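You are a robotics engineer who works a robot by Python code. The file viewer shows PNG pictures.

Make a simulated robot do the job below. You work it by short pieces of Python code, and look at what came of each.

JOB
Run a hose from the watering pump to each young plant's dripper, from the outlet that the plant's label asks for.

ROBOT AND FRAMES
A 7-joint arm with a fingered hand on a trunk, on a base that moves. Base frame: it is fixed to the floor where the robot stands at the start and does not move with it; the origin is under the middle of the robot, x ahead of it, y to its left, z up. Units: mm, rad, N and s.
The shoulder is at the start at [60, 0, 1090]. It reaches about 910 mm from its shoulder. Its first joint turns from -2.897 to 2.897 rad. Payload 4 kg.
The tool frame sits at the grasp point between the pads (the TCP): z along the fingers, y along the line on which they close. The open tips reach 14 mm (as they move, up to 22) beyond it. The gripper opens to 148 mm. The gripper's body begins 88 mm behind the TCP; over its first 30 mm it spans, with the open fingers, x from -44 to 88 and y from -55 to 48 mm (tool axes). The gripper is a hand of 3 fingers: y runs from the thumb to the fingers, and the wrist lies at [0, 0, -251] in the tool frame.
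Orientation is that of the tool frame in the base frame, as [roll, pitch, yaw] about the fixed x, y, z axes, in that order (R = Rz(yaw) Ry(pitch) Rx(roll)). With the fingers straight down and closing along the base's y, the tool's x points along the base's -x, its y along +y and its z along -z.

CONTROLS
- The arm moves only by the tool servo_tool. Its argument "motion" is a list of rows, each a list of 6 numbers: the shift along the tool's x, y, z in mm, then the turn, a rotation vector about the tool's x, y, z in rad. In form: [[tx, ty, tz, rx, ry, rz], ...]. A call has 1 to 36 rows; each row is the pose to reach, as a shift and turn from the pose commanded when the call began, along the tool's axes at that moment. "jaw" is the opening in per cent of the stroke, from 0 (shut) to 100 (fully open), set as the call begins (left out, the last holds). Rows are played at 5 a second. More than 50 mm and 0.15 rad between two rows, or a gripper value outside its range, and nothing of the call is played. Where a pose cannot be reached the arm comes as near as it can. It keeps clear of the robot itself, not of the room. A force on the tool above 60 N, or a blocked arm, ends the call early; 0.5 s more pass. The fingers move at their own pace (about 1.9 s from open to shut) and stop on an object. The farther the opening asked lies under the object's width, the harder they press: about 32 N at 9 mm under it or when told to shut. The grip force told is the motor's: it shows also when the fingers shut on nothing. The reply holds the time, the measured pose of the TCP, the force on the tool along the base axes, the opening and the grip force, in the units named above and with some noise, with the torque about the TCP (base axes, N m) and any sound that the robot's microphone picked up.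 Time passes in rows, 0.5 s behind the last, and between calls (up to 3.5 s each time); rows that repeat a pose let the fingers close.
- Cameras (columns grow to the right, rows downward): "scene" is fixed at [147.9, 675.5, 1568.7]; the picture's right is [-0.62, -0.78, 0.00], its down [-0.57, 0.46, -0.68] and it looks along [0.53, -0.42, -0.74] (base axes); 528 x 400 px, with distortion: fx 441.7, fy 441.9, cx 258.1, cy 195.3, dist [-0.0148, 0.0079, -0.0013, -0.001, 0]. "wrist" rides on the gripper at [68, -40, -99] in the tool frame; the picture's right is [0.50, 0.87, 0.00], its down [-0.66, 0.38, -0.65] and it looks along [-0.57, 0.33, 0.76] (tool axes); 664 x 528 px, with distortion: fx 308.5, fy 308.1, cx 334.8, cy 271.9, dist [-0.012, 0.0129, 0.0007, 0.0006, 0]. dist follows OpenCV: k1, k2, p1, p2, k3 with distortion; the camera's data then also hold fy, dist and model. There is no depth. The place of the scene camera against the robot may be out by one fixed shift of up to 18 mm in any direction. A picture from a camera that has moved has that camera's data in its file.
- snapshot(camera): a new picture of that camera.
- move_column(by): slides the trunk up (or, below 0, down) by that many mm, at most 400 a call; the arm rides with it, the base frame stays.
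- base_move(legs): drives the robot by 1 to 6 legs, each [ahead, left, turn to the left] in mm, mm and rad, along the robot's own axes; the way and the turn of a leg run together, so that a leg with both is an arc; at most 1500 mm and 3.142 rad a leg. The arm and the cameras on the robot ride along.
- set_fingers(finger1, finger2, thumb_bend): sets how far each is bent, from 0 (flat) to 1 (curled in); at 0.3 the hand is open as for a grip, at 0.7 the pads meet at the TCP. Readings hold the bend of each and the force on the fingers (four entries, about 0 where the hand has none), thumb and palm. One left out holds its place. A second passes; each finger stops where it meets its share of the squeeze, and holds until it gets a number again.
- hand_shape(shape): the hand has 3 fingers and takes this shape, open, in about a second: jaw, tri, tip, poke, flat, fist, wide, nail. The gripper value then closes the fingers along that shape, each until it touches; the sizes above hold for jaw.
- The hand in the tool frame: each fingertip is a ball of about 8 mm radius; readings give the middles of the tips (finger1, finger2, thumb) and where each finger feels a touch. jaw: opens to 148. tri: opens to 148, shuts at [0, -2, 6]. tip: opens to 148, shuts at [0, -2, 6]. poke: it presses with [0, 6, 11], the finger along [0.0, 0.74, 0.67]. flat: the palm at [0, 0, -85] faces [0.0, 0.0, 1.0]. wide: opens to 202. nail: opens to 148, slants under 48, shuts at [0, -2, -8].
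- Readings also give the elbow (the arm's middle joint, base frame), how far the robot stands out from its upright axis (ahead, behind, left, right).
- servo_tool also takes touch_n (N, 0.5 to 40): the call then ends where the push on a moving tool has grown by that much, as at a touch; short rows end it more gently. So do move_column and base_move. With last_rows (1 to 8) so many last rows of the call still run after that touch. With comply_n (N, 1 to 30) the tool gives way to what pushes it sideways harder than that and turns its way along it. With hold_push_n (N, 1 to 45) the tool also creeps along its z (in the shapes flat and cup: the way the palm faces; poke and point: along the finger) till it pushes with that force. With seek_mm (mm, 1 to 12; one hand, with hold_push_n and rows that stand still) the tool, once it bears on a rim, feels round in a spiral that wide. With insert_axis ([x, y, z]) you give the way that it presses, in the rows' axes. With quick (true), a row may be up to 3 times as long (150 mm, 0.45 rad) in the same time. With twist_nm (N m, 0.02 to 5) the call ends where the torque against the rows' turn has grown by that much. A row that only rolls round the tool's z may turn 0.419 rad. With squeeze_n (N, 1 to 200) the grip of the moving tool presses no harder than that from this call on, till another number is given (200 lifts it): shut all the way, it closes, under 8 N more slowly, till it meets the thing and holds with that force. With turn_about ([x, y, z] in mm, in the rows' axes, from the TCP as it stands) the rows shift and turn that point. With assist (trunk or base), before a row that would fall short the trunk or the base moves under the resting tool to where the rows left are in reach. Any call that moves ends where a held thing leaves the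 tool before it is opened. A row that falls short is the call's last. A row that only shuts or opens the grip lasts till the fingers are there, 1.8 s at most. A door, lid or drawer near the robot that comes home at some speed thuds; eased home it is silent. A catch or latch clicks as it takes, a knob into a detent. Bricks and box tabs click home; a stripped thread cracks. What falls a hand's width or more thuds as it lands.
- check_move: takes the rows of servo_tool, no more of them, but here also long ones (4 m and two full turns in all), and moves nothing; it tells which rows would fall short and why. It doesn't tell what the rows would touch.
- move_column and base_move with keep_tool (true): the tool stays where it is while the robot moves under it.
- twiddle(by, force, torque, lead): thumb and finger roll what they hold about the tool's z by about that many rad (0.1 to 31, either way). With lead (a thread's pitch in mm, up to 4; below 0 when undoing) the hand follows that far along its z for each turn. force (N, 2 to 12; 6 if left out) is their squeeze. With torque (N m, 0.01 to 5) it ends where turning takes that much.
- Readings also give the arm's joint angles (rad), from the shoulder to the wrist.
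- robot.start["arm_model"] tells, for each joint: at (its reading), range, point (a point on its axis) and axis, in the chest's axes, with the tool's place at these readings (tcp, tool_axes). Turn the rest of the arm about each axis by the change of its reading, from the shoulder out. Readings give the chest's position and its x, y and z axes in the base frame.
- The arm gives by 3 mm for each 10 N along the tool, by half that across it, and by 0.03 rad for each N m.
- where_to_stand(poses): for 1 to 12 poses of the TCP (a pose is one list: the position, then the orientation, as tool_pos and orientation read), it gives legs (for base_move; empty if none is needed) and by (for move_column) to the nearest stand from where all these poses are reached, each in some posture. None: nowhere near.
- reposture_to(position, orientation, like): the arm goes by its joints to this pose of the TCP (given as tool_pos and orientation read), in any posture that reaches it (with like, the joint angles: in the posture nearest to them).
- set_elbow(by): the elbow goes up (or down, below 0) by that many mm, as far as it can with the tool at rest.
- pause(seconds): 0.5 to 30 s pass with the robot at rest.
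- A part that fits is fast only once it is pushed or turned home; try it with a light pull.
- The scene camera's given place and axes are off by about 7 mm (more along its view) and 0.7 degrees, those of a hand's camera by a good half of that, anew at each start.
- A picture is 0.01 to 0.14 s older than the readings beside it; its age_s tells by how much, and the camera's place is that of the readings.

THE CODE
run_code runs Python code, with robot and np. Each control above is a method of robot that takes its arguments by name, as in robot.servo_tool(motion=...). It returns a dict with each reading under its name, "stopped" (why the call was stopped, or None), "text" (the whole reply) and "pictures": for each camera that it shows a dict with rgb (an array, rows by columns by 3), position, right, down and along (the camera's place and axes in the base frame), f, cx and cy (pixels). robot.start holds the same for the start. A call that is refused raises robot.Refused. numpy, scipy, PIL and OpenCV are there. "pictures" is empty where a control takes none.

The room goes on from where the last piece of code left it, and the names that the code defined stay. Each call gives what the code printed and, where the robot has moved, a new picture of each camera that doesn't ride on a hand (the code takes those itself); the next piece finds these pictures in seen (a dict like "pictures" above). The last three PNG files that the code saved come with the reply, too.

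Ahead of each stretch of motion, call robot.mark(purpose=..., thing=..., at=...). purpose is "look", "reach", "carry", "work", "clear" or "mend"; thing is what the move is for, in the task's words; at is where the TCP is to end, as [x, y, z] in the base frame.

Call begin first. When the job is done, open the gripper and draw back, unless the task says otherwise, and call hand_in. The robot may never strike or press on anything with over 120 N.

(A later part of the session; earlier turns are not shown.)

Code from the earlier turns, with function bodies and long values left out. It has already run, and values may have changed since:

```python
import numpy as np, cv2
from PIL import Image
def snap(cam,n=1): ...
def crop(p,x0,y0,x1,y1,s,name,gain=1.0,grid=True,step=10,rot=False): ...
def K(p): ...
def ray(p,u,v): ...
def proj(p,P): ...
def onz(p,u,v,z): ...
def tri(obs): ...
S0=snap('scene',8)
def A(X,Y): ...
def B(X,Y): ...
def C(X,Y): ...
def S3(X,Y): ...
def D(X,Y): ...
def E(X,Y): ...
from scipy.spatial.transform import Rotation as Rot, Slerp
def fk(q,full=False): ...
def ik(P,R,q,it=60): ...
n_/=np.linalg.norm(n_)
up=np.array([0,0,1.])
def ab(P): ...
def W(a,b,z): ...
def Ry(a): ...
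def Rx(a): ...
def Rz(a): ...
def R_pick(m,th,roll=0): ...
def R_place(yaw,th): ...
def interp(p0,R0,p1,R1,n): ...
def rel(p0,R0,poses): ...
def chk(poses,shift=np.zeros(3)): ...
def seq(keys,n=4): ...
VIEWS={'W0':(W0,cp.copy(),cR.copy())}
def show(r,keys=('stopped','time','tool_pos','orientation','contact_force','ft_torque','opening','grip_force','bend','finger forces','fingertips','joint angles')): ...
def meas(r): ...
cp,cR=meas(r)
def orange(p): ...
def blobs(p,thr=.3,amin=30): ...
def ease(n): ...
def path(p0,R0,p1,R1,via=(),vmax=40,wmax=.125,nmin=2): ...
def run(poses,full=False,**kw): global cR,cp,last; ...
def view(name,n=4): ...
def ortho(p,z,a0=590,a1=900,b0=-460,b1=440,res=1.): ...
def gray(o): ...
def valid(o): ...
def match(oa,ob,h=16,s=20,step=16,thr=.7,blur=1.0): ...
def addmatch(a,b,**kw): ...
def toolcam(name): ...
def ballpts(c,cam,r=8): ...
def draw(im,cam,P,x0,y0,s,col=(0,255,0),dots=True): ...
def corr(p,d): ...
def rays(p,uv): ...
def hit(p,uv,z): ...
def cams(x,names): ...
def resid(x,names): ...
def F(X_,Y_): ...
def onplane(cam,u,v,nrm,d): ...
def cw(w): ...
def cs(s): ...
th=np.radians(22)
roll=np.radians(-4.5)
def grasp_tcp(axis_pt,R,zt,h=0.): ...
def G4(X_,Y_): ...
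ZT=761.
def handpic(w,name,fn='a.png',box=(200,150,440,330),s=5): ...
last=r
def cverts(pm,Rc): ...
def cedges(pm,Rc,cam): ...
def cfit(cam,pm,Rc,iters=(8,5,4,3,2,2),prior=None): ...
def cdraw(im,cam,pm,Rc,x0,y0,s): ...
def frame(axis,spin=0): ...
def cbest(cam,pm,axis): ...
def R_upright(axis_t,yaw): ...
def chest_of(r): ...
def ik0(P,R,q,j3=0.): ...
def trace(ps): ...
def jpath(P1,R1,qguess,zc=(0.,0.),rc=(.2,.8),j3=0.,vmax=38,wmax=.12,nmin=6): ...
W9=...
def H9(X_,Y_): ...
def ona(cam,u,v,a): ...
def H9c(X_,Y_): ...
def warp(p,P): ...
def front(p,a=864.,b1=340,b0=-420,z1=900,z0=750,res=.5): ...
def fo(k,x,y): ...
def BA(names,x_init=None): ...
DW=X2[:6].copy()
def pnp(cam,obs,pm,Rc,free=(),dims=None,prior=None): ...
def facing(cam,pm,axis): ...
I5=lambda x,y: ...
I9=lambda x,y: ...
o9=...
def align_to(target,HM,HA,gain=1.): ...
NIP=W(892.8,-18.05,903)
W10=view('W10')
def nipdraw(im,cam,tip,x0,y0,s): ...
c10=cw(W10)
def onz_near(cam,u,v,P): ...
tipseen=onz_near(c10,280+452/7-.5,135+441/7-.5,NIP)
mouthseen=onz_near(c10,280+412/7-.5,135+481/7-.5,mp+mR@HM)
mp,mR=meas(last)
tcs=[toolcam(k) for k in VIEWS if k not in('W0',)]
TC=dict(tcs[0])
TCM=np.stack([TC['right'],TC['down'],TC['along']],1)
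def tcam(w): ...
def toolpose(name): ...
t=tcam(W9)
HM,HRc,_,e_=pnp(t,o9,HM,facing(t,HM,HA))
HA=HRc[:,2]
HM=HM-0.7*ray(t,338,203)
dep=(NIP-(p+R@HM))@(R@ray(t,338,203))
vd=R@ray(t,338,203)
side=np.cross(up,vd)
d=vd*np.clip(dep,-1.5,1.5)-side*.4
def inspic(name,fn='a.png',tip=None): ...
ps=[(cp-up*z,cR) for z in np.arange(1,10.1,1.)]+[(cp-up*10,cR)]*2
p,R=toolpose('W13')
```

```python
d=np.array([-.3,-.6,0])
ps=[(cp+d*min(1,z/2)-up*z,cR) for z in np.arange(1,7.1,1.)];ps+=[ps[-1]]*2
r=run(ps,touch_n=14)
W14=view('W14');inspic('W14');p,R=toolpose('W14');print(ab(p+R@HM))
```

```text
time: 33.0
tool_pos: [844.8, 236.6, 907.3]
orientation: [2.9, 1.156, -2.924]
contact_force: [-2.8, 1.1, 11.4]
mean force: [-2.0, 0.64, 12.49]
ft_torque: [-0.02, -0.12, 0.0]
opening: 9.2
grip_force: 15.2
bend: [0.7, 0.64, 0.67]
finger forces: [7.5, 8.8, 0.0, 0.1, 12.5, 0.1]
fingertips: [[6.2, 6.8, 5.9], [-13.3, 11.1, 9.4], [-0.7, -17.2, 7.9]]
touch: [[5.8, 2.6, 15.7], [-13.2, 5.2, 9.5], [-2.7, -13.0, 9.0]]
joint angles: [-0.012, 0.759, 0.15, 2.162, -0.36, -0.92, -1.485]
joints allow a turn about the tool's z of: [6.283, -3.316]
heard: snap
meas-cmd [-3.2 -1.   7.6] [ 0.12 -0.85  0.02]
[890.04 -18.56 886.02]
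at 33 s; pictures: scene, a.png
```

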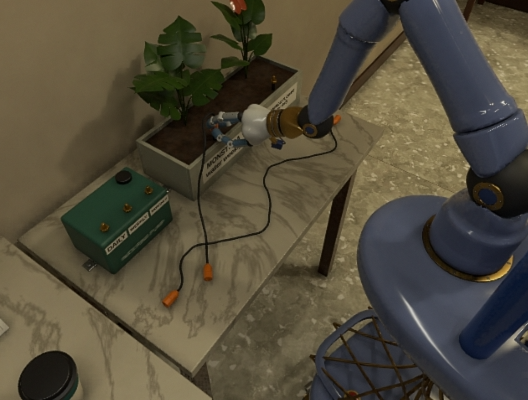

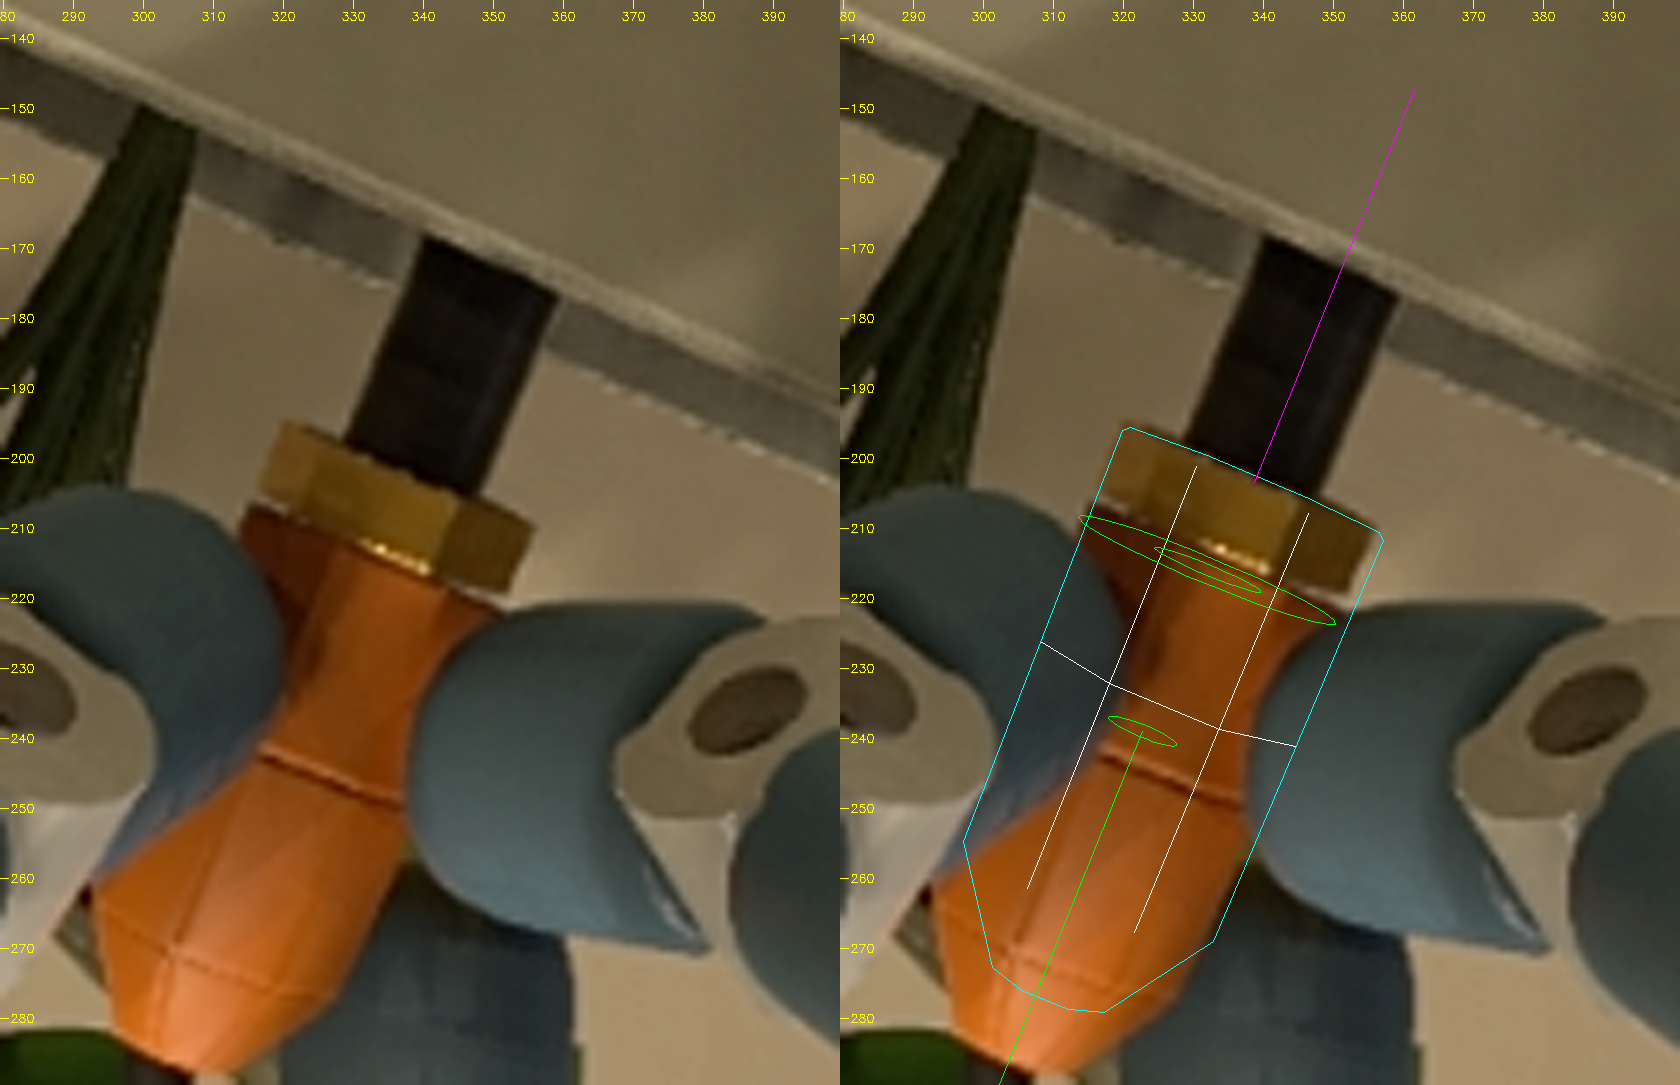

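```python
ps=[(cp+up*z,cR) for z in (3,6,8.5,10.5,12,12,12)]
r=run(ps)
W15=view('W15');inspic('W15')
```

```text
time: 34.4
tool_pos: [845.5, 238.0, 909.9]
orientation: [2.899, 1.134, -2.931]
contact_force: [-2.4, -0.6, -6.7]
mean force: [-2.22, -0.9, -7.2]
ft_torque: [-0.04, 0.2, -0.01]
opening: 9.3
grip_force: 15.0
bend: [0.69, 0.65, 0.67]
finger forces: [6.9, 8.1, 0.1, 0.0, 15.6, 0.0]
fingertips: [[9.0, 6.0, 7.3], [-10.5, 10.6, 9.4], [-0.7, -17.2, 7.9]]
touch: [[9.2, 1.2, 15.2], [-11.9, 5.1, 10.3], [-1.3, -13.5, 10.7]]
joint angles: [-0.016, 0.735, 0.152, 2.166, -0.356, -0.883, -1.471]
joints allow a turn about the tool's z of: [6.283, -3.491]
meas-cmd [-2.5  0.4 -1.8] [-0.13  0.38 -0.33]
at 34 s; pictures: scene, a.png
```

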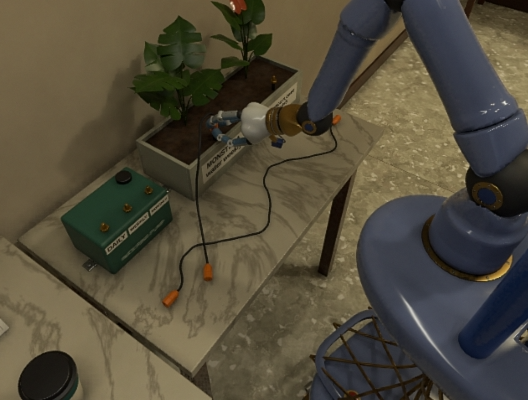

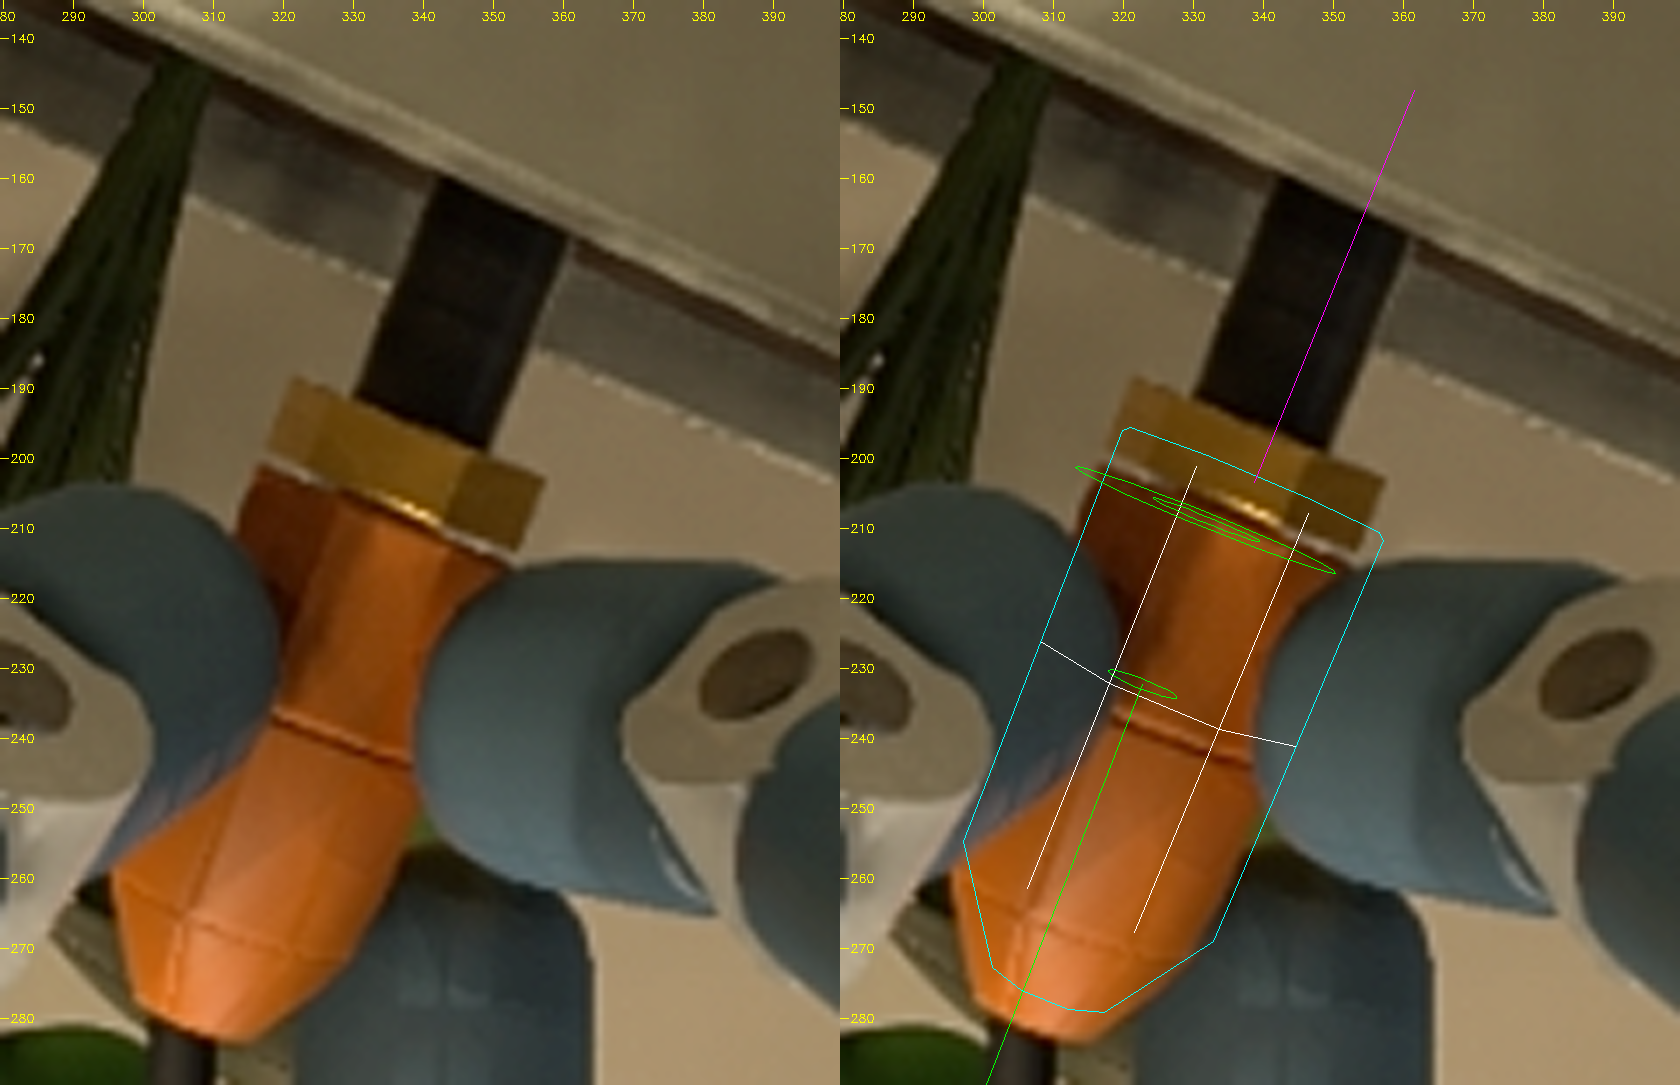

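```python
robot.mark(purpose='clear',thing='short hose connector on the Monstera dripper',at=list(map(float,cp-n_*60+up*25)))
r=robot.set_fingers(thumb_bend=0.51);last=r;show(r)
W16=view('W16');S16=snap('scene',8);crop(W16,200,130,480,380,4,'a.png',1.4,step=20)
crop(S16,150,220,250,320,10,'b.png',1.2)
```

```text
stopped: None
time: 35.6
tool_pos: [845.8, 242.6, 912.4]
orientation: [2.899, 1.145, -2.922]
contact_force: [0.2, 6.6, 0.5]
ft_torque: [-0.06, 0.0, 0.06]
opening: 38.1
grip_force: 3.0
bend: [0.69, 0.68, 0.51]
finger forces: [0.0, 6.2, 0.0, 0.1, 0.0, 0.0]
fingertips: [[8.8, 5.2, 5.6], [-8.6, 4.0, 8.4], [-0.3, -46.4, 7.3]]
joint angles: [-0.017, 0.735, 0.155, 2.164, -0.358, -0.888, -1.473]
at 36 s; pictures: scene, a.png, b.png
```

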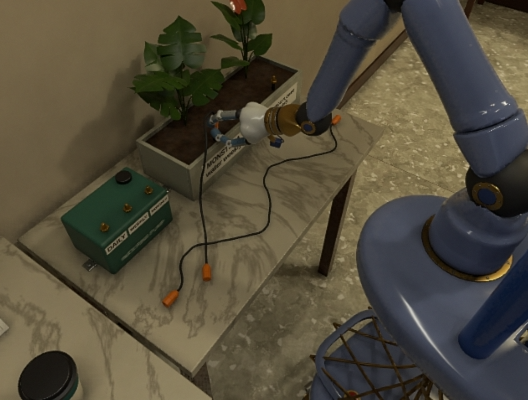

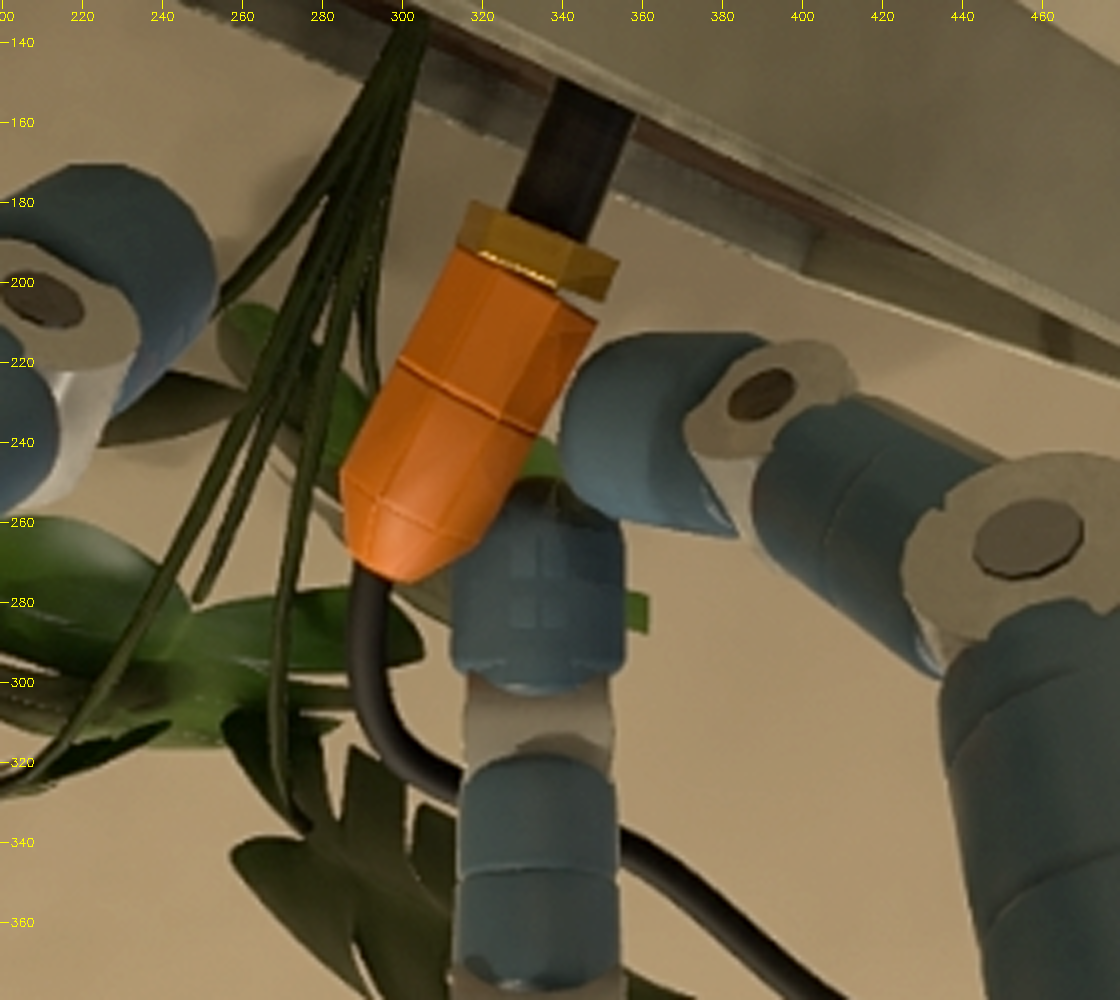

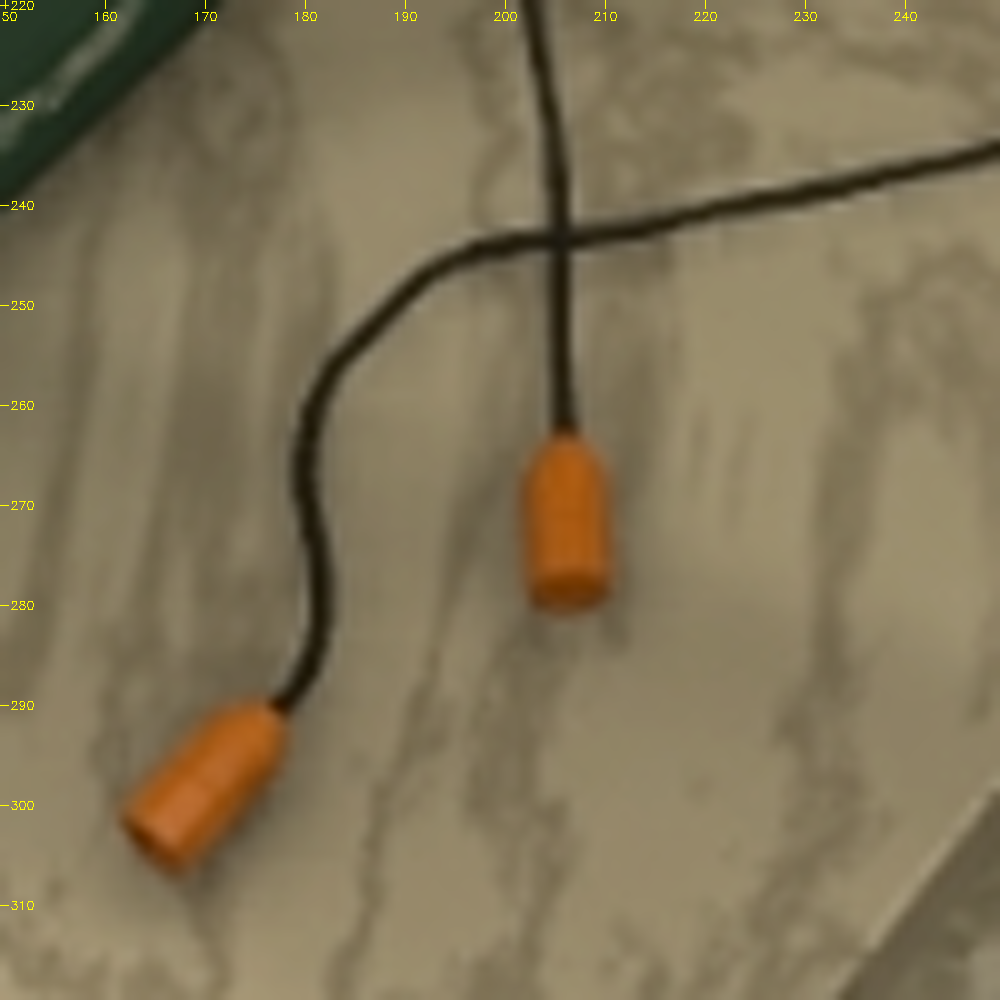

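```python
yy=cR[:,1].copy();yy[2]=0;zz=cR[:,2].copy()
ps=[(cp+yy*a-zz*b,cR) for a,b in((6,1),(11,5),(12,16),(11,32),(9,48),(8,58))]
r=run(ps)
W17=view('W17');S17=snap('scene',8);crop(W17,200,130,480,380,4,'a.png',1.4,step=20)
s=cs(S17)
m_=onz(s,150+567/10-.5,220+592/10-.5,770);b_=onz(s,150+566/10-.5,220+438/10-.5,770);print(ab(m_),ab(b_),np.linalg.norm(m_-b_),ab((m_-b_)/np.linalg.norm(m_-b_)))
print('check on the old shortR', ab(onz(cs(S0),324.04,180.02,770)), 'now',[(ab(onz(s,*b[0],770)),b[1]) for b in blobs(S17)])
```

```text
time: 37.3
tool_pos: [797.2, 219.8, 937.2]
orientation: [2.899, 1.144, -2.93]
contact_force: [0.3, -0.6, -0.8]
ft_torque: [0.0, -0.01, -0.01]
opening: 35.1
grip_force: 0.1
bend: [0.69, 0.73, 0.51]
finger forces: [0.1, 0.0, 0.1, 0.0, 0.0, 0.0]
fingertips: [[8.8, 5.2, 5.6], [-6.2, -10.1, 2.7], [0.2, -43.9, 5.1]]
joint angles: [0.014, 0.602, 0.141, 2.36, -0.377, -0.955, -1.47]
joints allow a turn about the tool's z of: [6.283, -3.491]
meas-cmd [-0.44 -0.39  2.05] [-0.01 -0.18 -0.28]
[699.83 259.66 770.  ] [724.21 230.27 770.  ] 38.19041716375691 [-0.64  0.77  0.  ]
check on the old shortR [ 639.49 -136.01  770.  ] now [(array([1396.39, -790.69,  770.  ]), 109), (array([1005.34, -149.9 ,  770.  ]), 74), (array([713.07, 246.21, 770.  ]), 102), (array([731.72, 335.31, 770.  ]), 129)]
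at 37 s; pictures: scene, a.png
```

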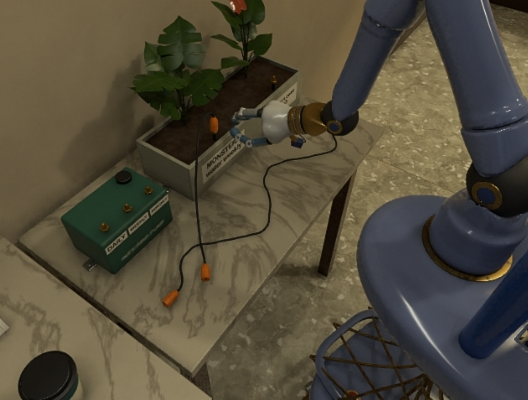

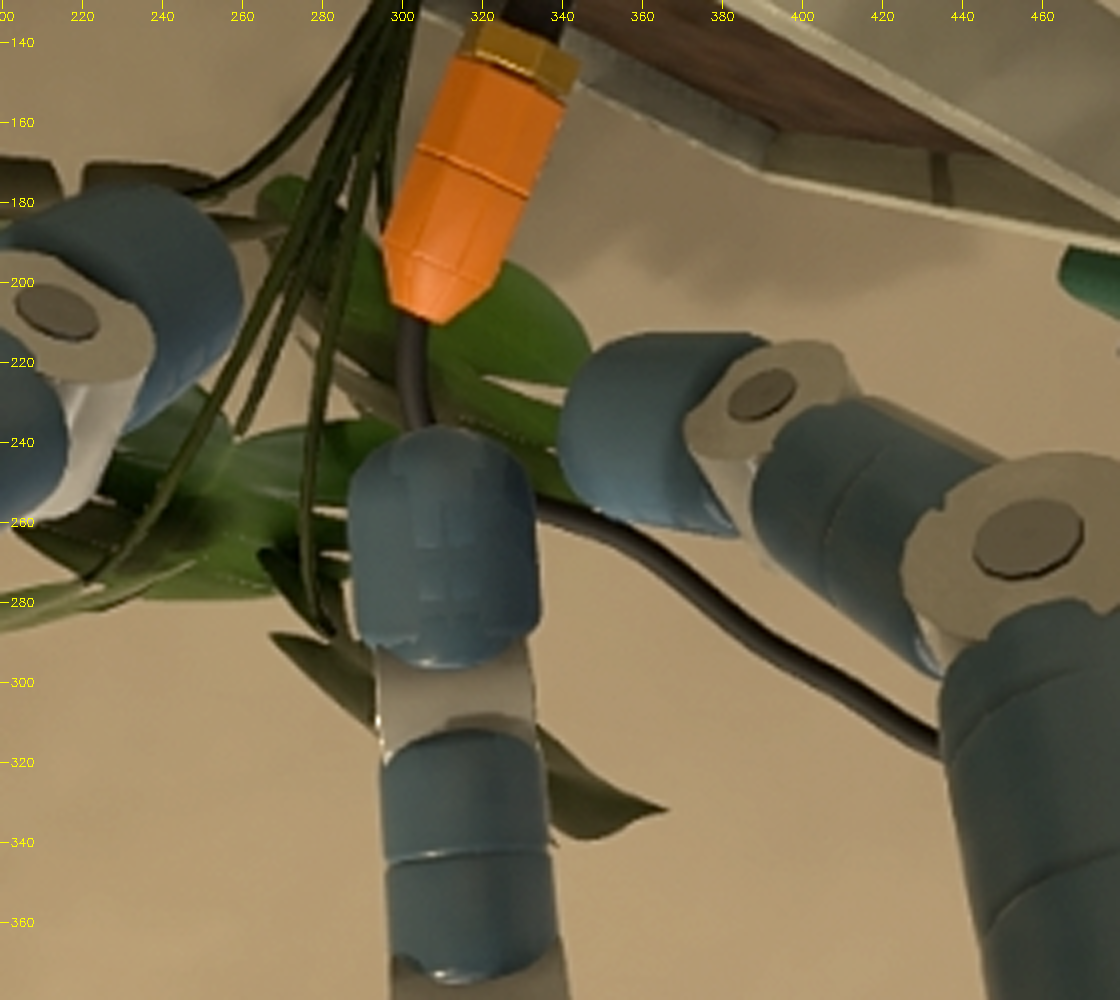

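```python
mdir=(m_-b_)/np.linalg.norm(m_-b_)
Rg=R_pick(mdir,th,roll);G=m_-mdir*18.0
hov=grasp_tcp(G,Rg,ZT,55)
ps,qs=jpath(hov,Rg,[-.3,.8,0,1.8,.8,.8,0],zc=(30,70),rc=(.5,1.))
for (p,R),q in zip(ps,qs):print(ab(p).round(),ab(R[:,2]),q,ab(p+R@TC['position']).round())
print(robot.check_move(motion=rel(cp,cR,ps))['text'])
```

```text
[826. -17. 938.] [ 0.89  0.16 -0.43] [-0.    0.58  0.14  2.36 -0.36 -0.9  -1.45] [713. -69. 915.]
[824. -16. 940.] [ 0.88  0.14 -0.46] [-0.03  0.55  0.13  2.36 -0.33 -0.84 -1.42] [709. -65. 921.]
[822. -14. 942.] [ 0.86  0.12 -0.5 ] [-0.05  0.51  0.13  2.36 -0.29 -0.77 -1.39] [705. -60. 927.]
[820. -12. 943.] [ 0.84  0.1  -0.54] [-0.08  0.48  0.12  2.35 -0.25 -0.68 -1.36] [700. -53. 934.]
[818.  -9. 943.] [ 0.81  0.08 -0.58] [-0.12  0.45  0.11  2.34 -0.2  -0.59 -1.32] [696. -45. 939.]
[815.  -4. 941.] [ 0.78  0.07 -0.63] [-0.15  0.43  0.11  2.32 -0.15 -0.49 -1.28] [692. -34. 944.]
[812.   4. 939.] [ 0.73  0.06 -0.68] [-0.19  0.41  0.1   2.29 -0.1  -0.39 -1.24] [688. -21. 949.]
[809.  14. 934.] [ 0.69  0.05 -0.72] [-0.23  0.41  0.09  2.26 -0.04 -0.28 -1.2 ] [685.  -6. 952.]
[806.  26. 929.] [ 0.63  0.06 -0.77] [-0.27  0.41  0.08  2.22  0.02 -0.17 -1.15] [683.  12. 955.]
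[803.  42. 922.] [ 0.57  0.07 -0.82] [-0.31  0.42  0.07  2.17  0.07 -0.06 -1.11] [682.  32. 958.]
[798.  61. 913.] [ 0.5   0.09 -0.86] [-0.35  0.44  0.06  2.12  0.13  0.05 -1.06] [680.  54. 959.]
[793.  83. 904.] [ 0.42  0.12 -0.9 ] [-0.39  0.48  0.05  2.06  0.19  0.16 -1.02] [680.  78. 961.]
[786. 106. 894.] [ 0.34  0.15 -0.93] [-0.43  0.51  0.05  2.    0.24  0.27 -0.98] [679. 102. 961.]
[779. 130. 884.] [ 0.26  0.18 -0.95] [-0.47  0.56  0.04  1.93  0.3   0.37 -0.93] [678. 127. 961.]
[770. 155. 874.] [ 0.17  0.22 -0.96] [-0.51  0.61  0.03  1.87  0.35  0.47 -0.89] [677. 151. 960.]
[760. 179. 864.] [ 0.08  0.25 -0.96] [-0.54  0.66  0.02  1.81  0.39  0.56 -0.86] [676. 174. 958.]
[750. 202. 855.] [ 0.    0.28 -0.96] [-0.57  0.71  0.02  1.75  0.44  0.64 -0.82] [674. 195. 956.]
[740. 222. 846.] [-0.07  0.3  -0.95] [-0.6   0.76  0.01  1.7   0.47  0.72 -0.79] [672. 213. 953.]
[731. 239. 839.] [-0.13  0.32 -0.94] [-0.62  0.8   0.01  1.65  0.51  0.78 -0.77] [671. 229. 950.]
[723. 253. 833.] [-0.18  0.33 -0.92] [-0.64  0.84  0.    1.61  0.53  0.83 -0.75] [669. 242. 947.]
every row is in reach
fingertips at the last pose, as now bent (base frame): [[613.0, 460.0, 832.0], [618.0, 440.0, 828.0], [593.0, 415.0, 825.0]]
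at 37 s; pictures: scene
```

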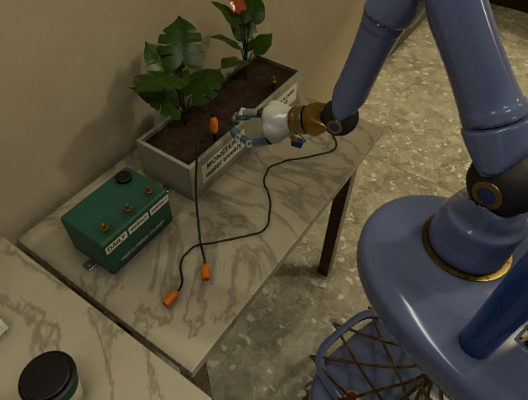

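```python
hd=b_-NIP;hd[2]=0;hd/=np.linalg.norm(hd);hn=np.cross(up,hd)
HP=np.array([onplane(cw(w),u,v,hn,NIP@hn) for w,u,v in[(W17,340,258),(W17,380,288),(W17,434,317),(W9,555,400),(W9,615,377),(W9,660,337)]]+[b_])
print([ab(p).round().tolist() for p in HP])
ps,qs=jpath(hov,Rg,[-.3,.8,0,1.8,.8,.8,0],zc=(40,130),rc=(1.6,1.6))
for (p,R),q in zip(ps,qs):print(ab(p).round(),q)
ck=robot.check_move(motion=rel(cp,cR,ps))['text'];print(ck)
```

```text
[[876.0, 7.0, 946.0], [859.0, 31.0, 953.0], [839.0, 61.0, 956.0], [814.0, 98.0, 970.0], [806.0, 110.0, 948.0], [804.0, 113.0, 924.0], [724.0, 230.0, 770.0]]
[823. -17. 938.] [-0.    0.57  0.14  2.37 -0.36 -0.9  -1.45]
[818. -15. 942.] [-0.03  0.53  0.13  2.38 -0.33 -0.84 -1.42]
[812. -13. 946.] [-0.05  0.48  0.13  2.39 -0.29 -0.77 -1.39]
[807. -11. 950.] [-0.08  0.44  0.12  2.4  -0.25 -0.68 -1.36]
[802.  -8. 953.] [-0.12  0.39  0.11  2.39 -0.2  -0.59 -1.32]
[797.  -3. 955.] [-0.15  0.36  0.11  2.38 -0.15 -0.49 -1.28]
[792.   4. 955.] [-0.19  0.33  0.1   2.37 -0.1  -0.39 -1.24]
[788.  13. 955.] [-0.23  0.31  0.09  2.34 -0.04 -0.28 -1.2 ]
[785.  25. 952.] [-0.27  0.3   0.08  2.3   0.02 -0.17 -1.15]
[782.  40. 948.] [-0.31  0.31  0.07  2.26  0.07 -0.06 -1.11]
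[778.  58. 941.] [-0.35  0.33  0.06  2.2   0.13  0.05 -1.06]
[775.  79. 933.] [-0.39  0.36  0.05  2.14  0.19  0.16 -1.02]
[771. 103. 923.] [-0.43  0.41  0.05  2.07  0.24  0.27 -0.98]
[765. 127. 911.] [-0.47  0.46  0.04  2.    0.3   0.37 -0.93]
[759. 152. 898.] [-0.51  0.52  0.03  1.93  0.35  0.47 -0.89]
[752. 177. 884.] [-0.54  0.59  0.02  1.86  0.39  0.56 -0.86]
[745. 200. 870.] [-0.57  0.66  0.02  1.79  0.44  0.64 -0.82]
[737. 220. 857.] [-0.6   0.72  0.01  1.72  0.47  0.72 -0.79]
[729. 238. 844.] [-0.62  0.78  0.01  1.66  0.51  0.78 -0.77]
[723. 253. 833.] [-0.64  0.84  0.    1.61  0.53  0.83 -0.75]
every row is in reach
fingertips at the last pose, as now bent (base frame): [[613.0, 460.0, 832.0], [618.0, 440.0, 828.0], [593.0, 415.0, 825.0]]
at 37 s; pictures: scene
```

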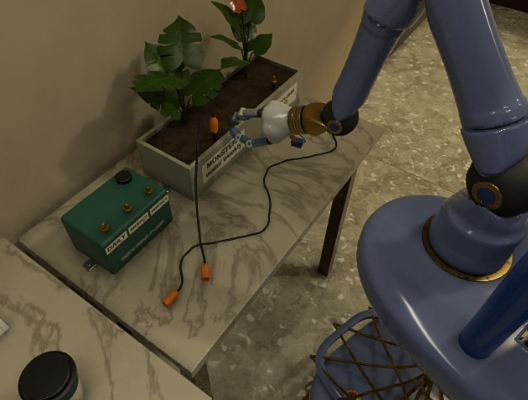

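```python
def hosecurve(S,rows,c0,c1):
    g=S['rgb'].astype(float).sum(2);return np.array([(c0+np.argmin(cv2.GaussianBlur(g,(0,0),.7)[r,c0:c1]),r) for r in rows],float)
crop(S17,170,90,260,290,6,'a.png',1.6);crop(W17,0,0,664,528,2,'b.png',1.3,step=50)
```

```text
at 37 s; pictures: a.png, b.png
```

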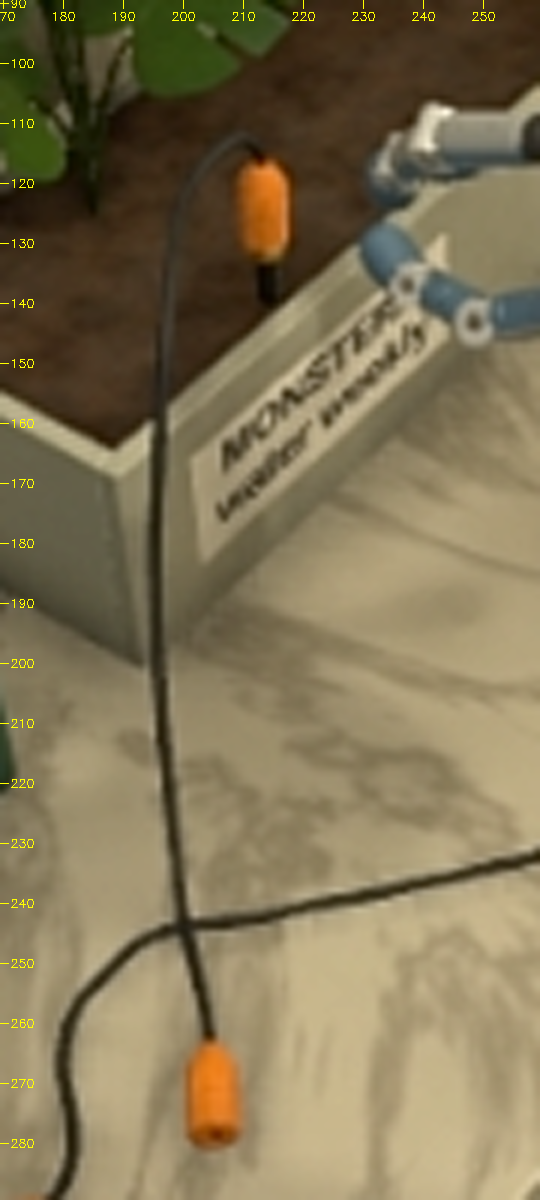

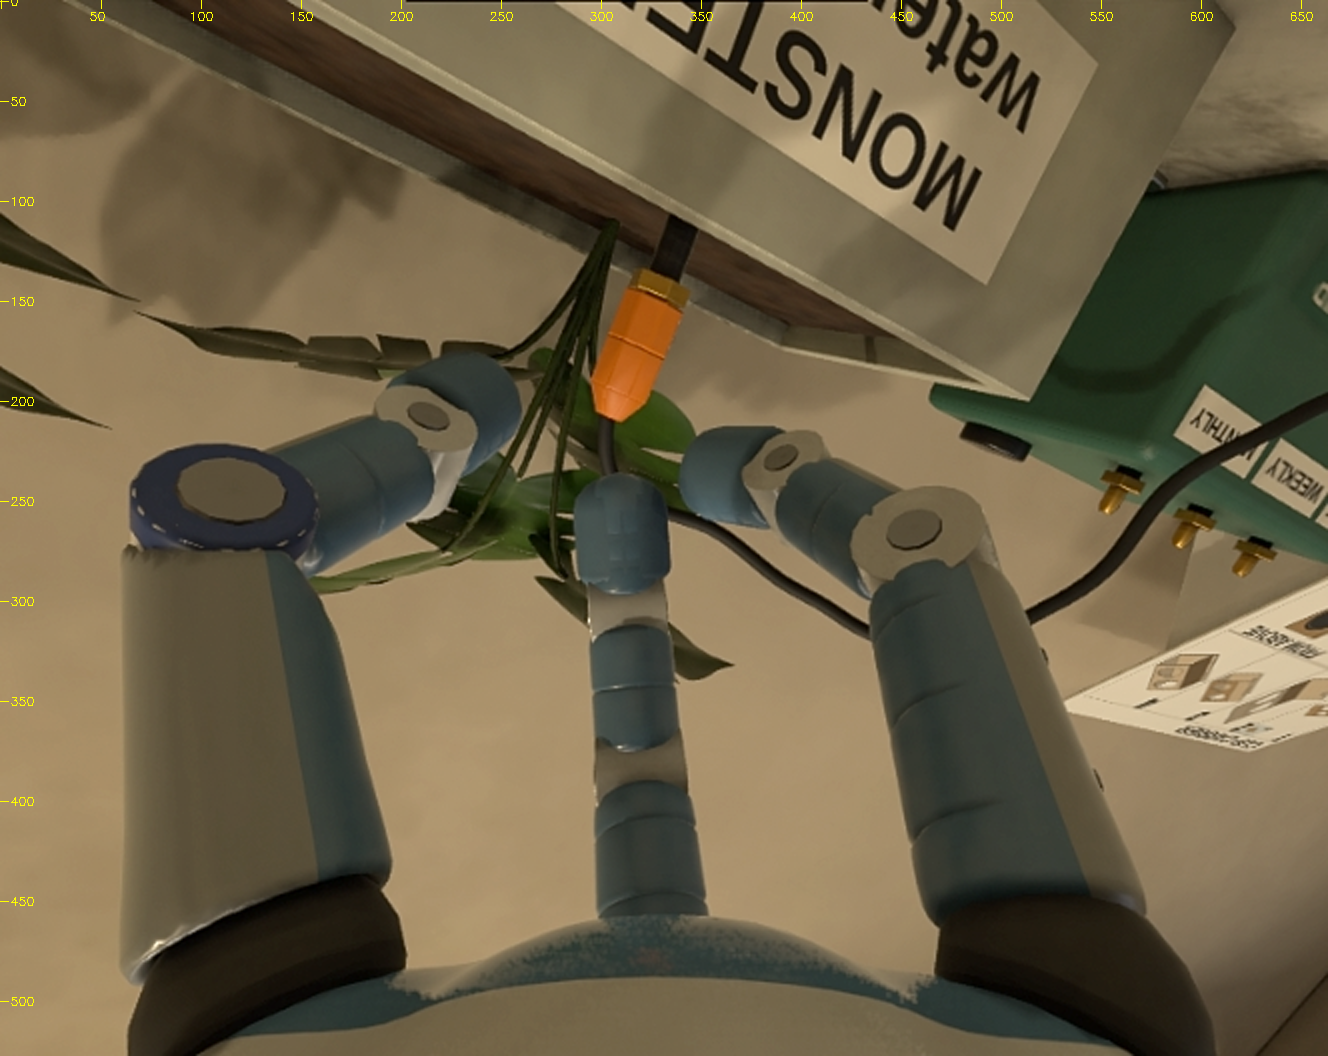

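```python
sc_=np.array([(245,137),(210,155),(185,195),(172,260),(163,380),(155,550),(160,700),(172,850),(187,930),(209,1040)])/6+[169.5,89.5]
tt=np.linspace(0,len(sc_)-1,300);scd=np.stack([np.interp(tt,np.arange(len(sc_)),sc_[:,i]) for i in(0,1)],1)
HP=[];s=cs(S17);w=cw(W17)
for u,v in np.array([(680,515),(760,575),(865,632),(1030,615),(1110,565),(1160,495),(1240,445),(1325,400)])/2:
    o=[tri([(w,u,v),(s,*q)]) for q in scd];i=np.argmin([e[0] for _,e in o]);HP.append(o[i][0]);print(ab(o[i][0]).round(),o[i][1],scd[i].round())
m_=onz(s,170+213/6-.5,90+1134/6-.5,770);b_=onz(s,170+210/6-.5,90+1046/6-.5,770);print(ab(m_),ab(b_))
HP=np.array(HP+[b_]);HD=np.concatenate([np.linspace(a,b,12) for a,b in zip(HP,HP[1:])])
def handballs(p,R,rho=(12,12,43)):
    out=[]
    for az,r_ in zip(np.radians([30,150,270]),rho):
        e=np.array([np.cos(az),np.sin(az),0]);k=(r_-12)/31
        J=[e*r_+[0,0,6],e*(28+26*k)+[0,0,-9-3*k],e*(43+17*k)+[0,0,-38-6*k],e*40+[0,0,-90]]
        for a,b in zip(J,J[1:]):out+=[(q,10) for q in np.linspace(a,b,4)]
    out+=[(np.array([0,0,-112.]),50),(np.array([0,0,-160.]),38),(np.array([0,0,-205.]),38),(np.array([0,0,-251.]),48),(np.array([72,-42,-108.]),20)]
    return np.array([p+R@q for q,_ in out]),np.array([r_ for _,r_ in out])
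def clear(ps,pts,**k):
    o=[]
    for p,R in ps:
        c_,r_=handballs(p,R,**k);o.append(int((np.linalg.norm(c_[:,None]-pts[None],axis=2)-r_[:,None]).min()))
    return o
print(clear(ps,HD))
```

```text
[892.  15. 950.] [0.0, 0.0] [204. 117.]
[877.  44. 958.] [0.1, 0.1] [200. 123.]
[855.  76. 961.] [0.2, 0.2] [198. 134.]
[833. 111. 934.] [0.4, 0.4] [197. 156.]
[827. 123. 911.] [0.2, 0.2] [196. 168.]
[828. 126. 887.] [0.1, 0.1] [196. 177.]
[822. 136. 867.] [0.1, 0.1] [196. 187.]
[815. 145. 849.] [0.4, 0.4] [196. 196.]
[702.18 260.74 770.  ] [726.15 233.31 770.  ]
[54, 57, 61, 64, 68, 70, 70, 68, 63, 56, 49, 41, 32, 30, 33, 41, 45, 43, 42, 42]
at 37 s; pictures: none, as the robot has not moved
```

```python
mdir=(m_-b_)/np.linalg.norm(m_-b_)
Rg=R_pick(mdir,th,roll);G=m_-mdir*18.0
hov=grasp_tcp(G,Rg,ZT,45)
ps,qs=jpath(hov,Rg,[-.3,.8,0,1.8,.8,.8,0],zc=(40,140),rc=(1.6,1.6))
print(clear(ps,HD))
robot.mark(purpose='reach',thing='short hose, pump end',at=list(map(float,grasp_tcp(G,Rg,ZT))))
r=run(ps)
r=robot.set_fingers(finger1=0.69,finger2=0.69);last=r;show(r)
W18=view('W18');S18=snap('scene',4)
def handpic(w,name=None,fn='a.png',box=(200,150,440,330),s=5):
    im=crop(w,*box,s,None,1.3);t=tcam(w)
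    for c_ in last['fingertips']:draw(im,t,ballpts(np.array(c_),t),box[0],box[1],s)
    Image.fromarray(im).save(fn)
handpic(W18)
```

```text
[54, 56, 60, 63, 65, 67, 67, 64, 60, 52, 44, 36, 27, 25, 29, 39, 38, 37, 36, 36]
time: 41.7
tool_pos: [619.8, 451.9, 824.5]
orientation: [3.059, -0.382, 2.609]
contact_force: [-0.1, -1.2, -1.1]
ft_torque: [0.01, 0.0, 0.0]
opening: 35.2
grip_force: 0.0
bend: [0.69, 0.73, 0.51]
finger forces: [0.0, 0.0, 0.0, 0.0, 0.1, 0.0]
fingertips: [[8.8, 5.2, 5.6], [-6.2, -10.1, 2.7], [0.2, -43.9, 5.1]]
joint angles: [-0.632, 0.862, 0.023, 1.59, 0.506, 0.827, -0.747]
joints allow a turn about the tool's z of: [4.189, -3.316]
meas-cmd [-2.28  0.07  1.52] [-0.12  0.02 -0.1 ]
stopped: None
time: 42.5
tool_pos: [620.3, 451.8, 824.4]
orientation: [3.057, -0.382, 2.609]
contact_force: [-0.1, -0.1, -0.7]
ft_torque: [-0.02, 0.01, 0.0]
opening: 35.2
grip_force: 0.0
bend: [0.69, 0.69, 0.51]
finger forces: [0.0, 0.0, 0.0, 0.0, 0.0, 0.1]
fingertips: [[8.8, 5.2, 5.6], [-7.6, 5.4, 5.8], [0.2, -43.9, 5.1]]
joint angles: [-0.63, 0.86, 0.023, 1.592, 0.508, 0.826, -0.75]
at 43 s; pictures: scene, a.png
```

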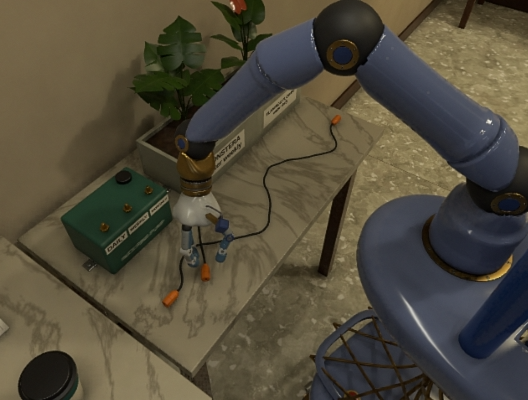

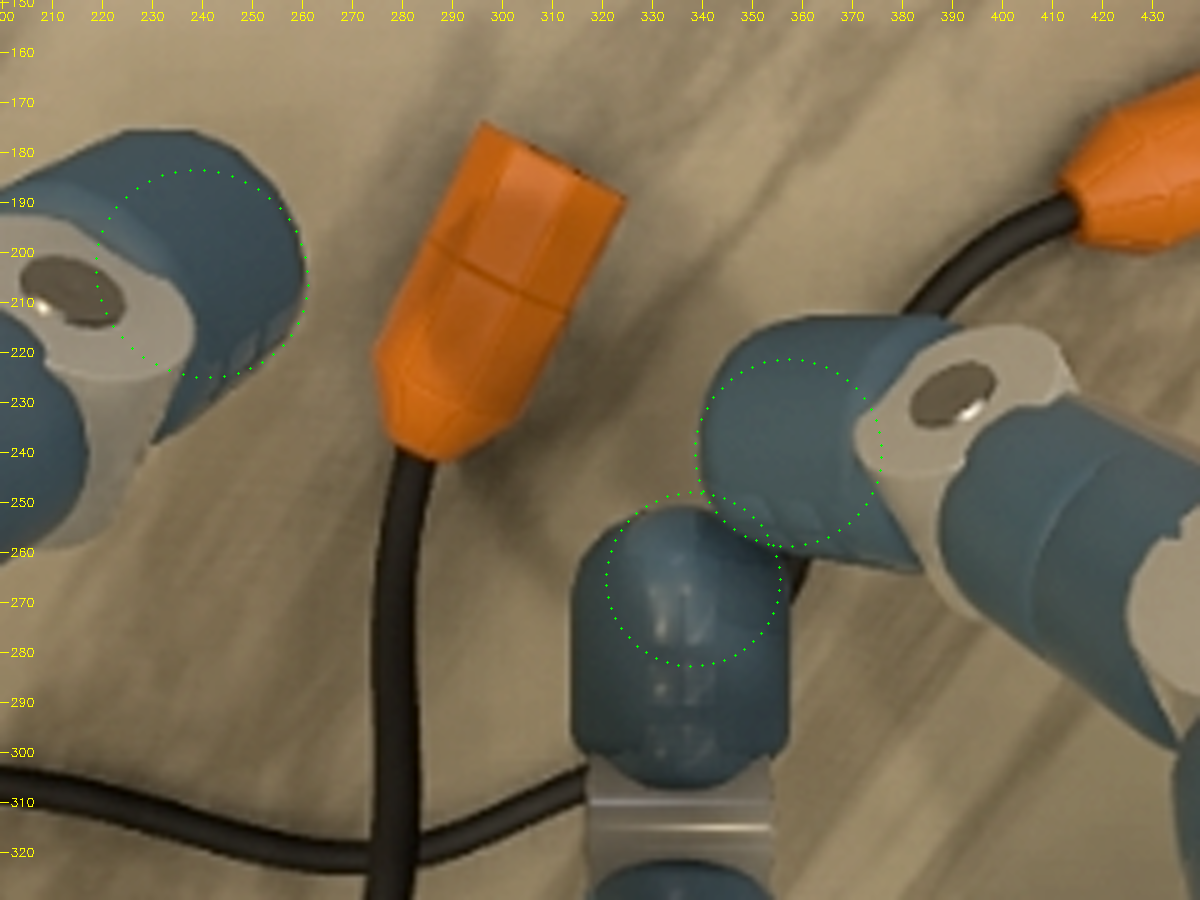

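```python
def wcam(name):
    w=VIEWS[name][0];p,R=toolpose(name);t=tcam(w);q=dict(t);q['position']=p+R@t['position']
    for k in('right','down','along'):q[k]=R@t[k]
    return q
def lying(name,m1,m2,t1,t2,conv=G4):
    c_=wcam(name);P=[onz(c_,*conv(*q),770.5) for q in(m1,m2,t1,t2)]
    mo=(P[0]+P[1])/2;ta=(P[2]+P[3])/2;d=(mo-ta)/np.linalg.norm(mo-ta)
    print('mouth',ab(mo),'dir',ab(d),'width',np.linalg.norm(P[0]-P[1]).round(1),'len',np.linalg.norm(mo-ta).round(1));return mo,d
mo,mdir=lying('W18',(483,121),(628,198),(373,355),(520,416))
th=np.radians(20);roll=np.radians(-3.5)
def grasp_tcp(axis_pt,R,zt,h=0.,gap=21.3):
    tips=np.array([[8.6,5.2,6],[-8.6,5.2,6],[0,-43.5,6]]);mid=R@np.array([0,5.2,6])
    low=min((R@t_)[2] for t_ in tips)
    side=R[:,1].copy();side[2]=0;side/=np.linalg.norm(side)
    P=axis_pt+side*gap-mid;P[2]=zt+9.3+h-low;return P
def descend(name,mo,mdir):
    Rg=R_pick(mdir,th,roll);Pg=grasp_tcp(mo-mdir*17.3,Rg,ZT)
    p,R=toolpose(name);off=cp-p;Rcmd=cR@R.T@Rg;Pc=Pg+off
    h0=cp[2]-Pc[2];hs=list(np.arange(h0-4,6,-4.9))+[5,3.6,2.4,1.5,.7,0,-.7,-1.4,-2.1,-2.8,-3.5,-4.2]
    rv=Rot.from_matrix(cR.T@Rcmd).as_rotvec();ps=[]
    for h in hs:
        s=min(1,(h0-h)/(h0-18));s=3*s*s-2*s**3;q=cp+(Pc-cp)*s;q[2]=Pc[2]+h;ps.append((q,cR@Rot.from_rotvec(rv*s).as_matrix()))
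    print('target',ab(Pg),'rows',len(ps))
    return run(ps,touch_n=2.0)
r=descend('W18',mo,mdir)
W19=view('W19');handpic(W19)
p,R=toolpose('W19');print([ab(p+R@np.array(c_)) for c_ in last['fingertips']])
print([((p+R@np.array(c_)-mo)@-mdir,(p+R@np.array(c_)-mo)@np.cross(-up,mdir)) for c_ in last['fingertips']])
```

```text
mouth [701.   263.03 770.5 ] dir [-0.66  0.75  0.  ] width 18.2 len 28.1
target [725.62 258.91 778.58] rows 20
time: 45.8
tool_pos: [620.9, 457.9, 779.1]
orientation: [3.074, -0.354, 2.606]
contact_force: [-0.4, 0.4, 0.2]
ft_torque: [-0.02, -0.01, -0.02]
opening: 33.2
grip_force: 0.0
bend: [0.69, 0.69, 0.51]
finger forces: [0.0, 0.1, 0.0, 0.0, 0.0, 0.1]
fingertips: [[8.8, 5.2, 5.6], [-9.1, 5.4, 5.8], [0.2, -42.9, 5.1]]
joint angles: [-0.651, 0.965, 0.024, 1.546, 0.497, 0.757, -0.742]
joints allow a turn about the tool's z of: [4.189, -3.316]
stopped in row 14: the force on the tool changed by as much as was asked; the commanded pose now lies on the row's line, as far along as the tool got
meas-cmd [0. 0. 0.] [0. 0. 0.]
[array([723.42, 271.52, 776.52]), array([734.9 , 259.35, 770.14]), array([692.87, 233.79, 770.97])]
[(np.float64(8.430016963676959), np.float64(22.444347984603645)), (np.float64(25.146220324490496), np.float64(23.018367685329945)), (np.float64(16.581972872431614), np.float64(-25.415425611391235))]
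at 46 s; pictures: scene, a.png
```

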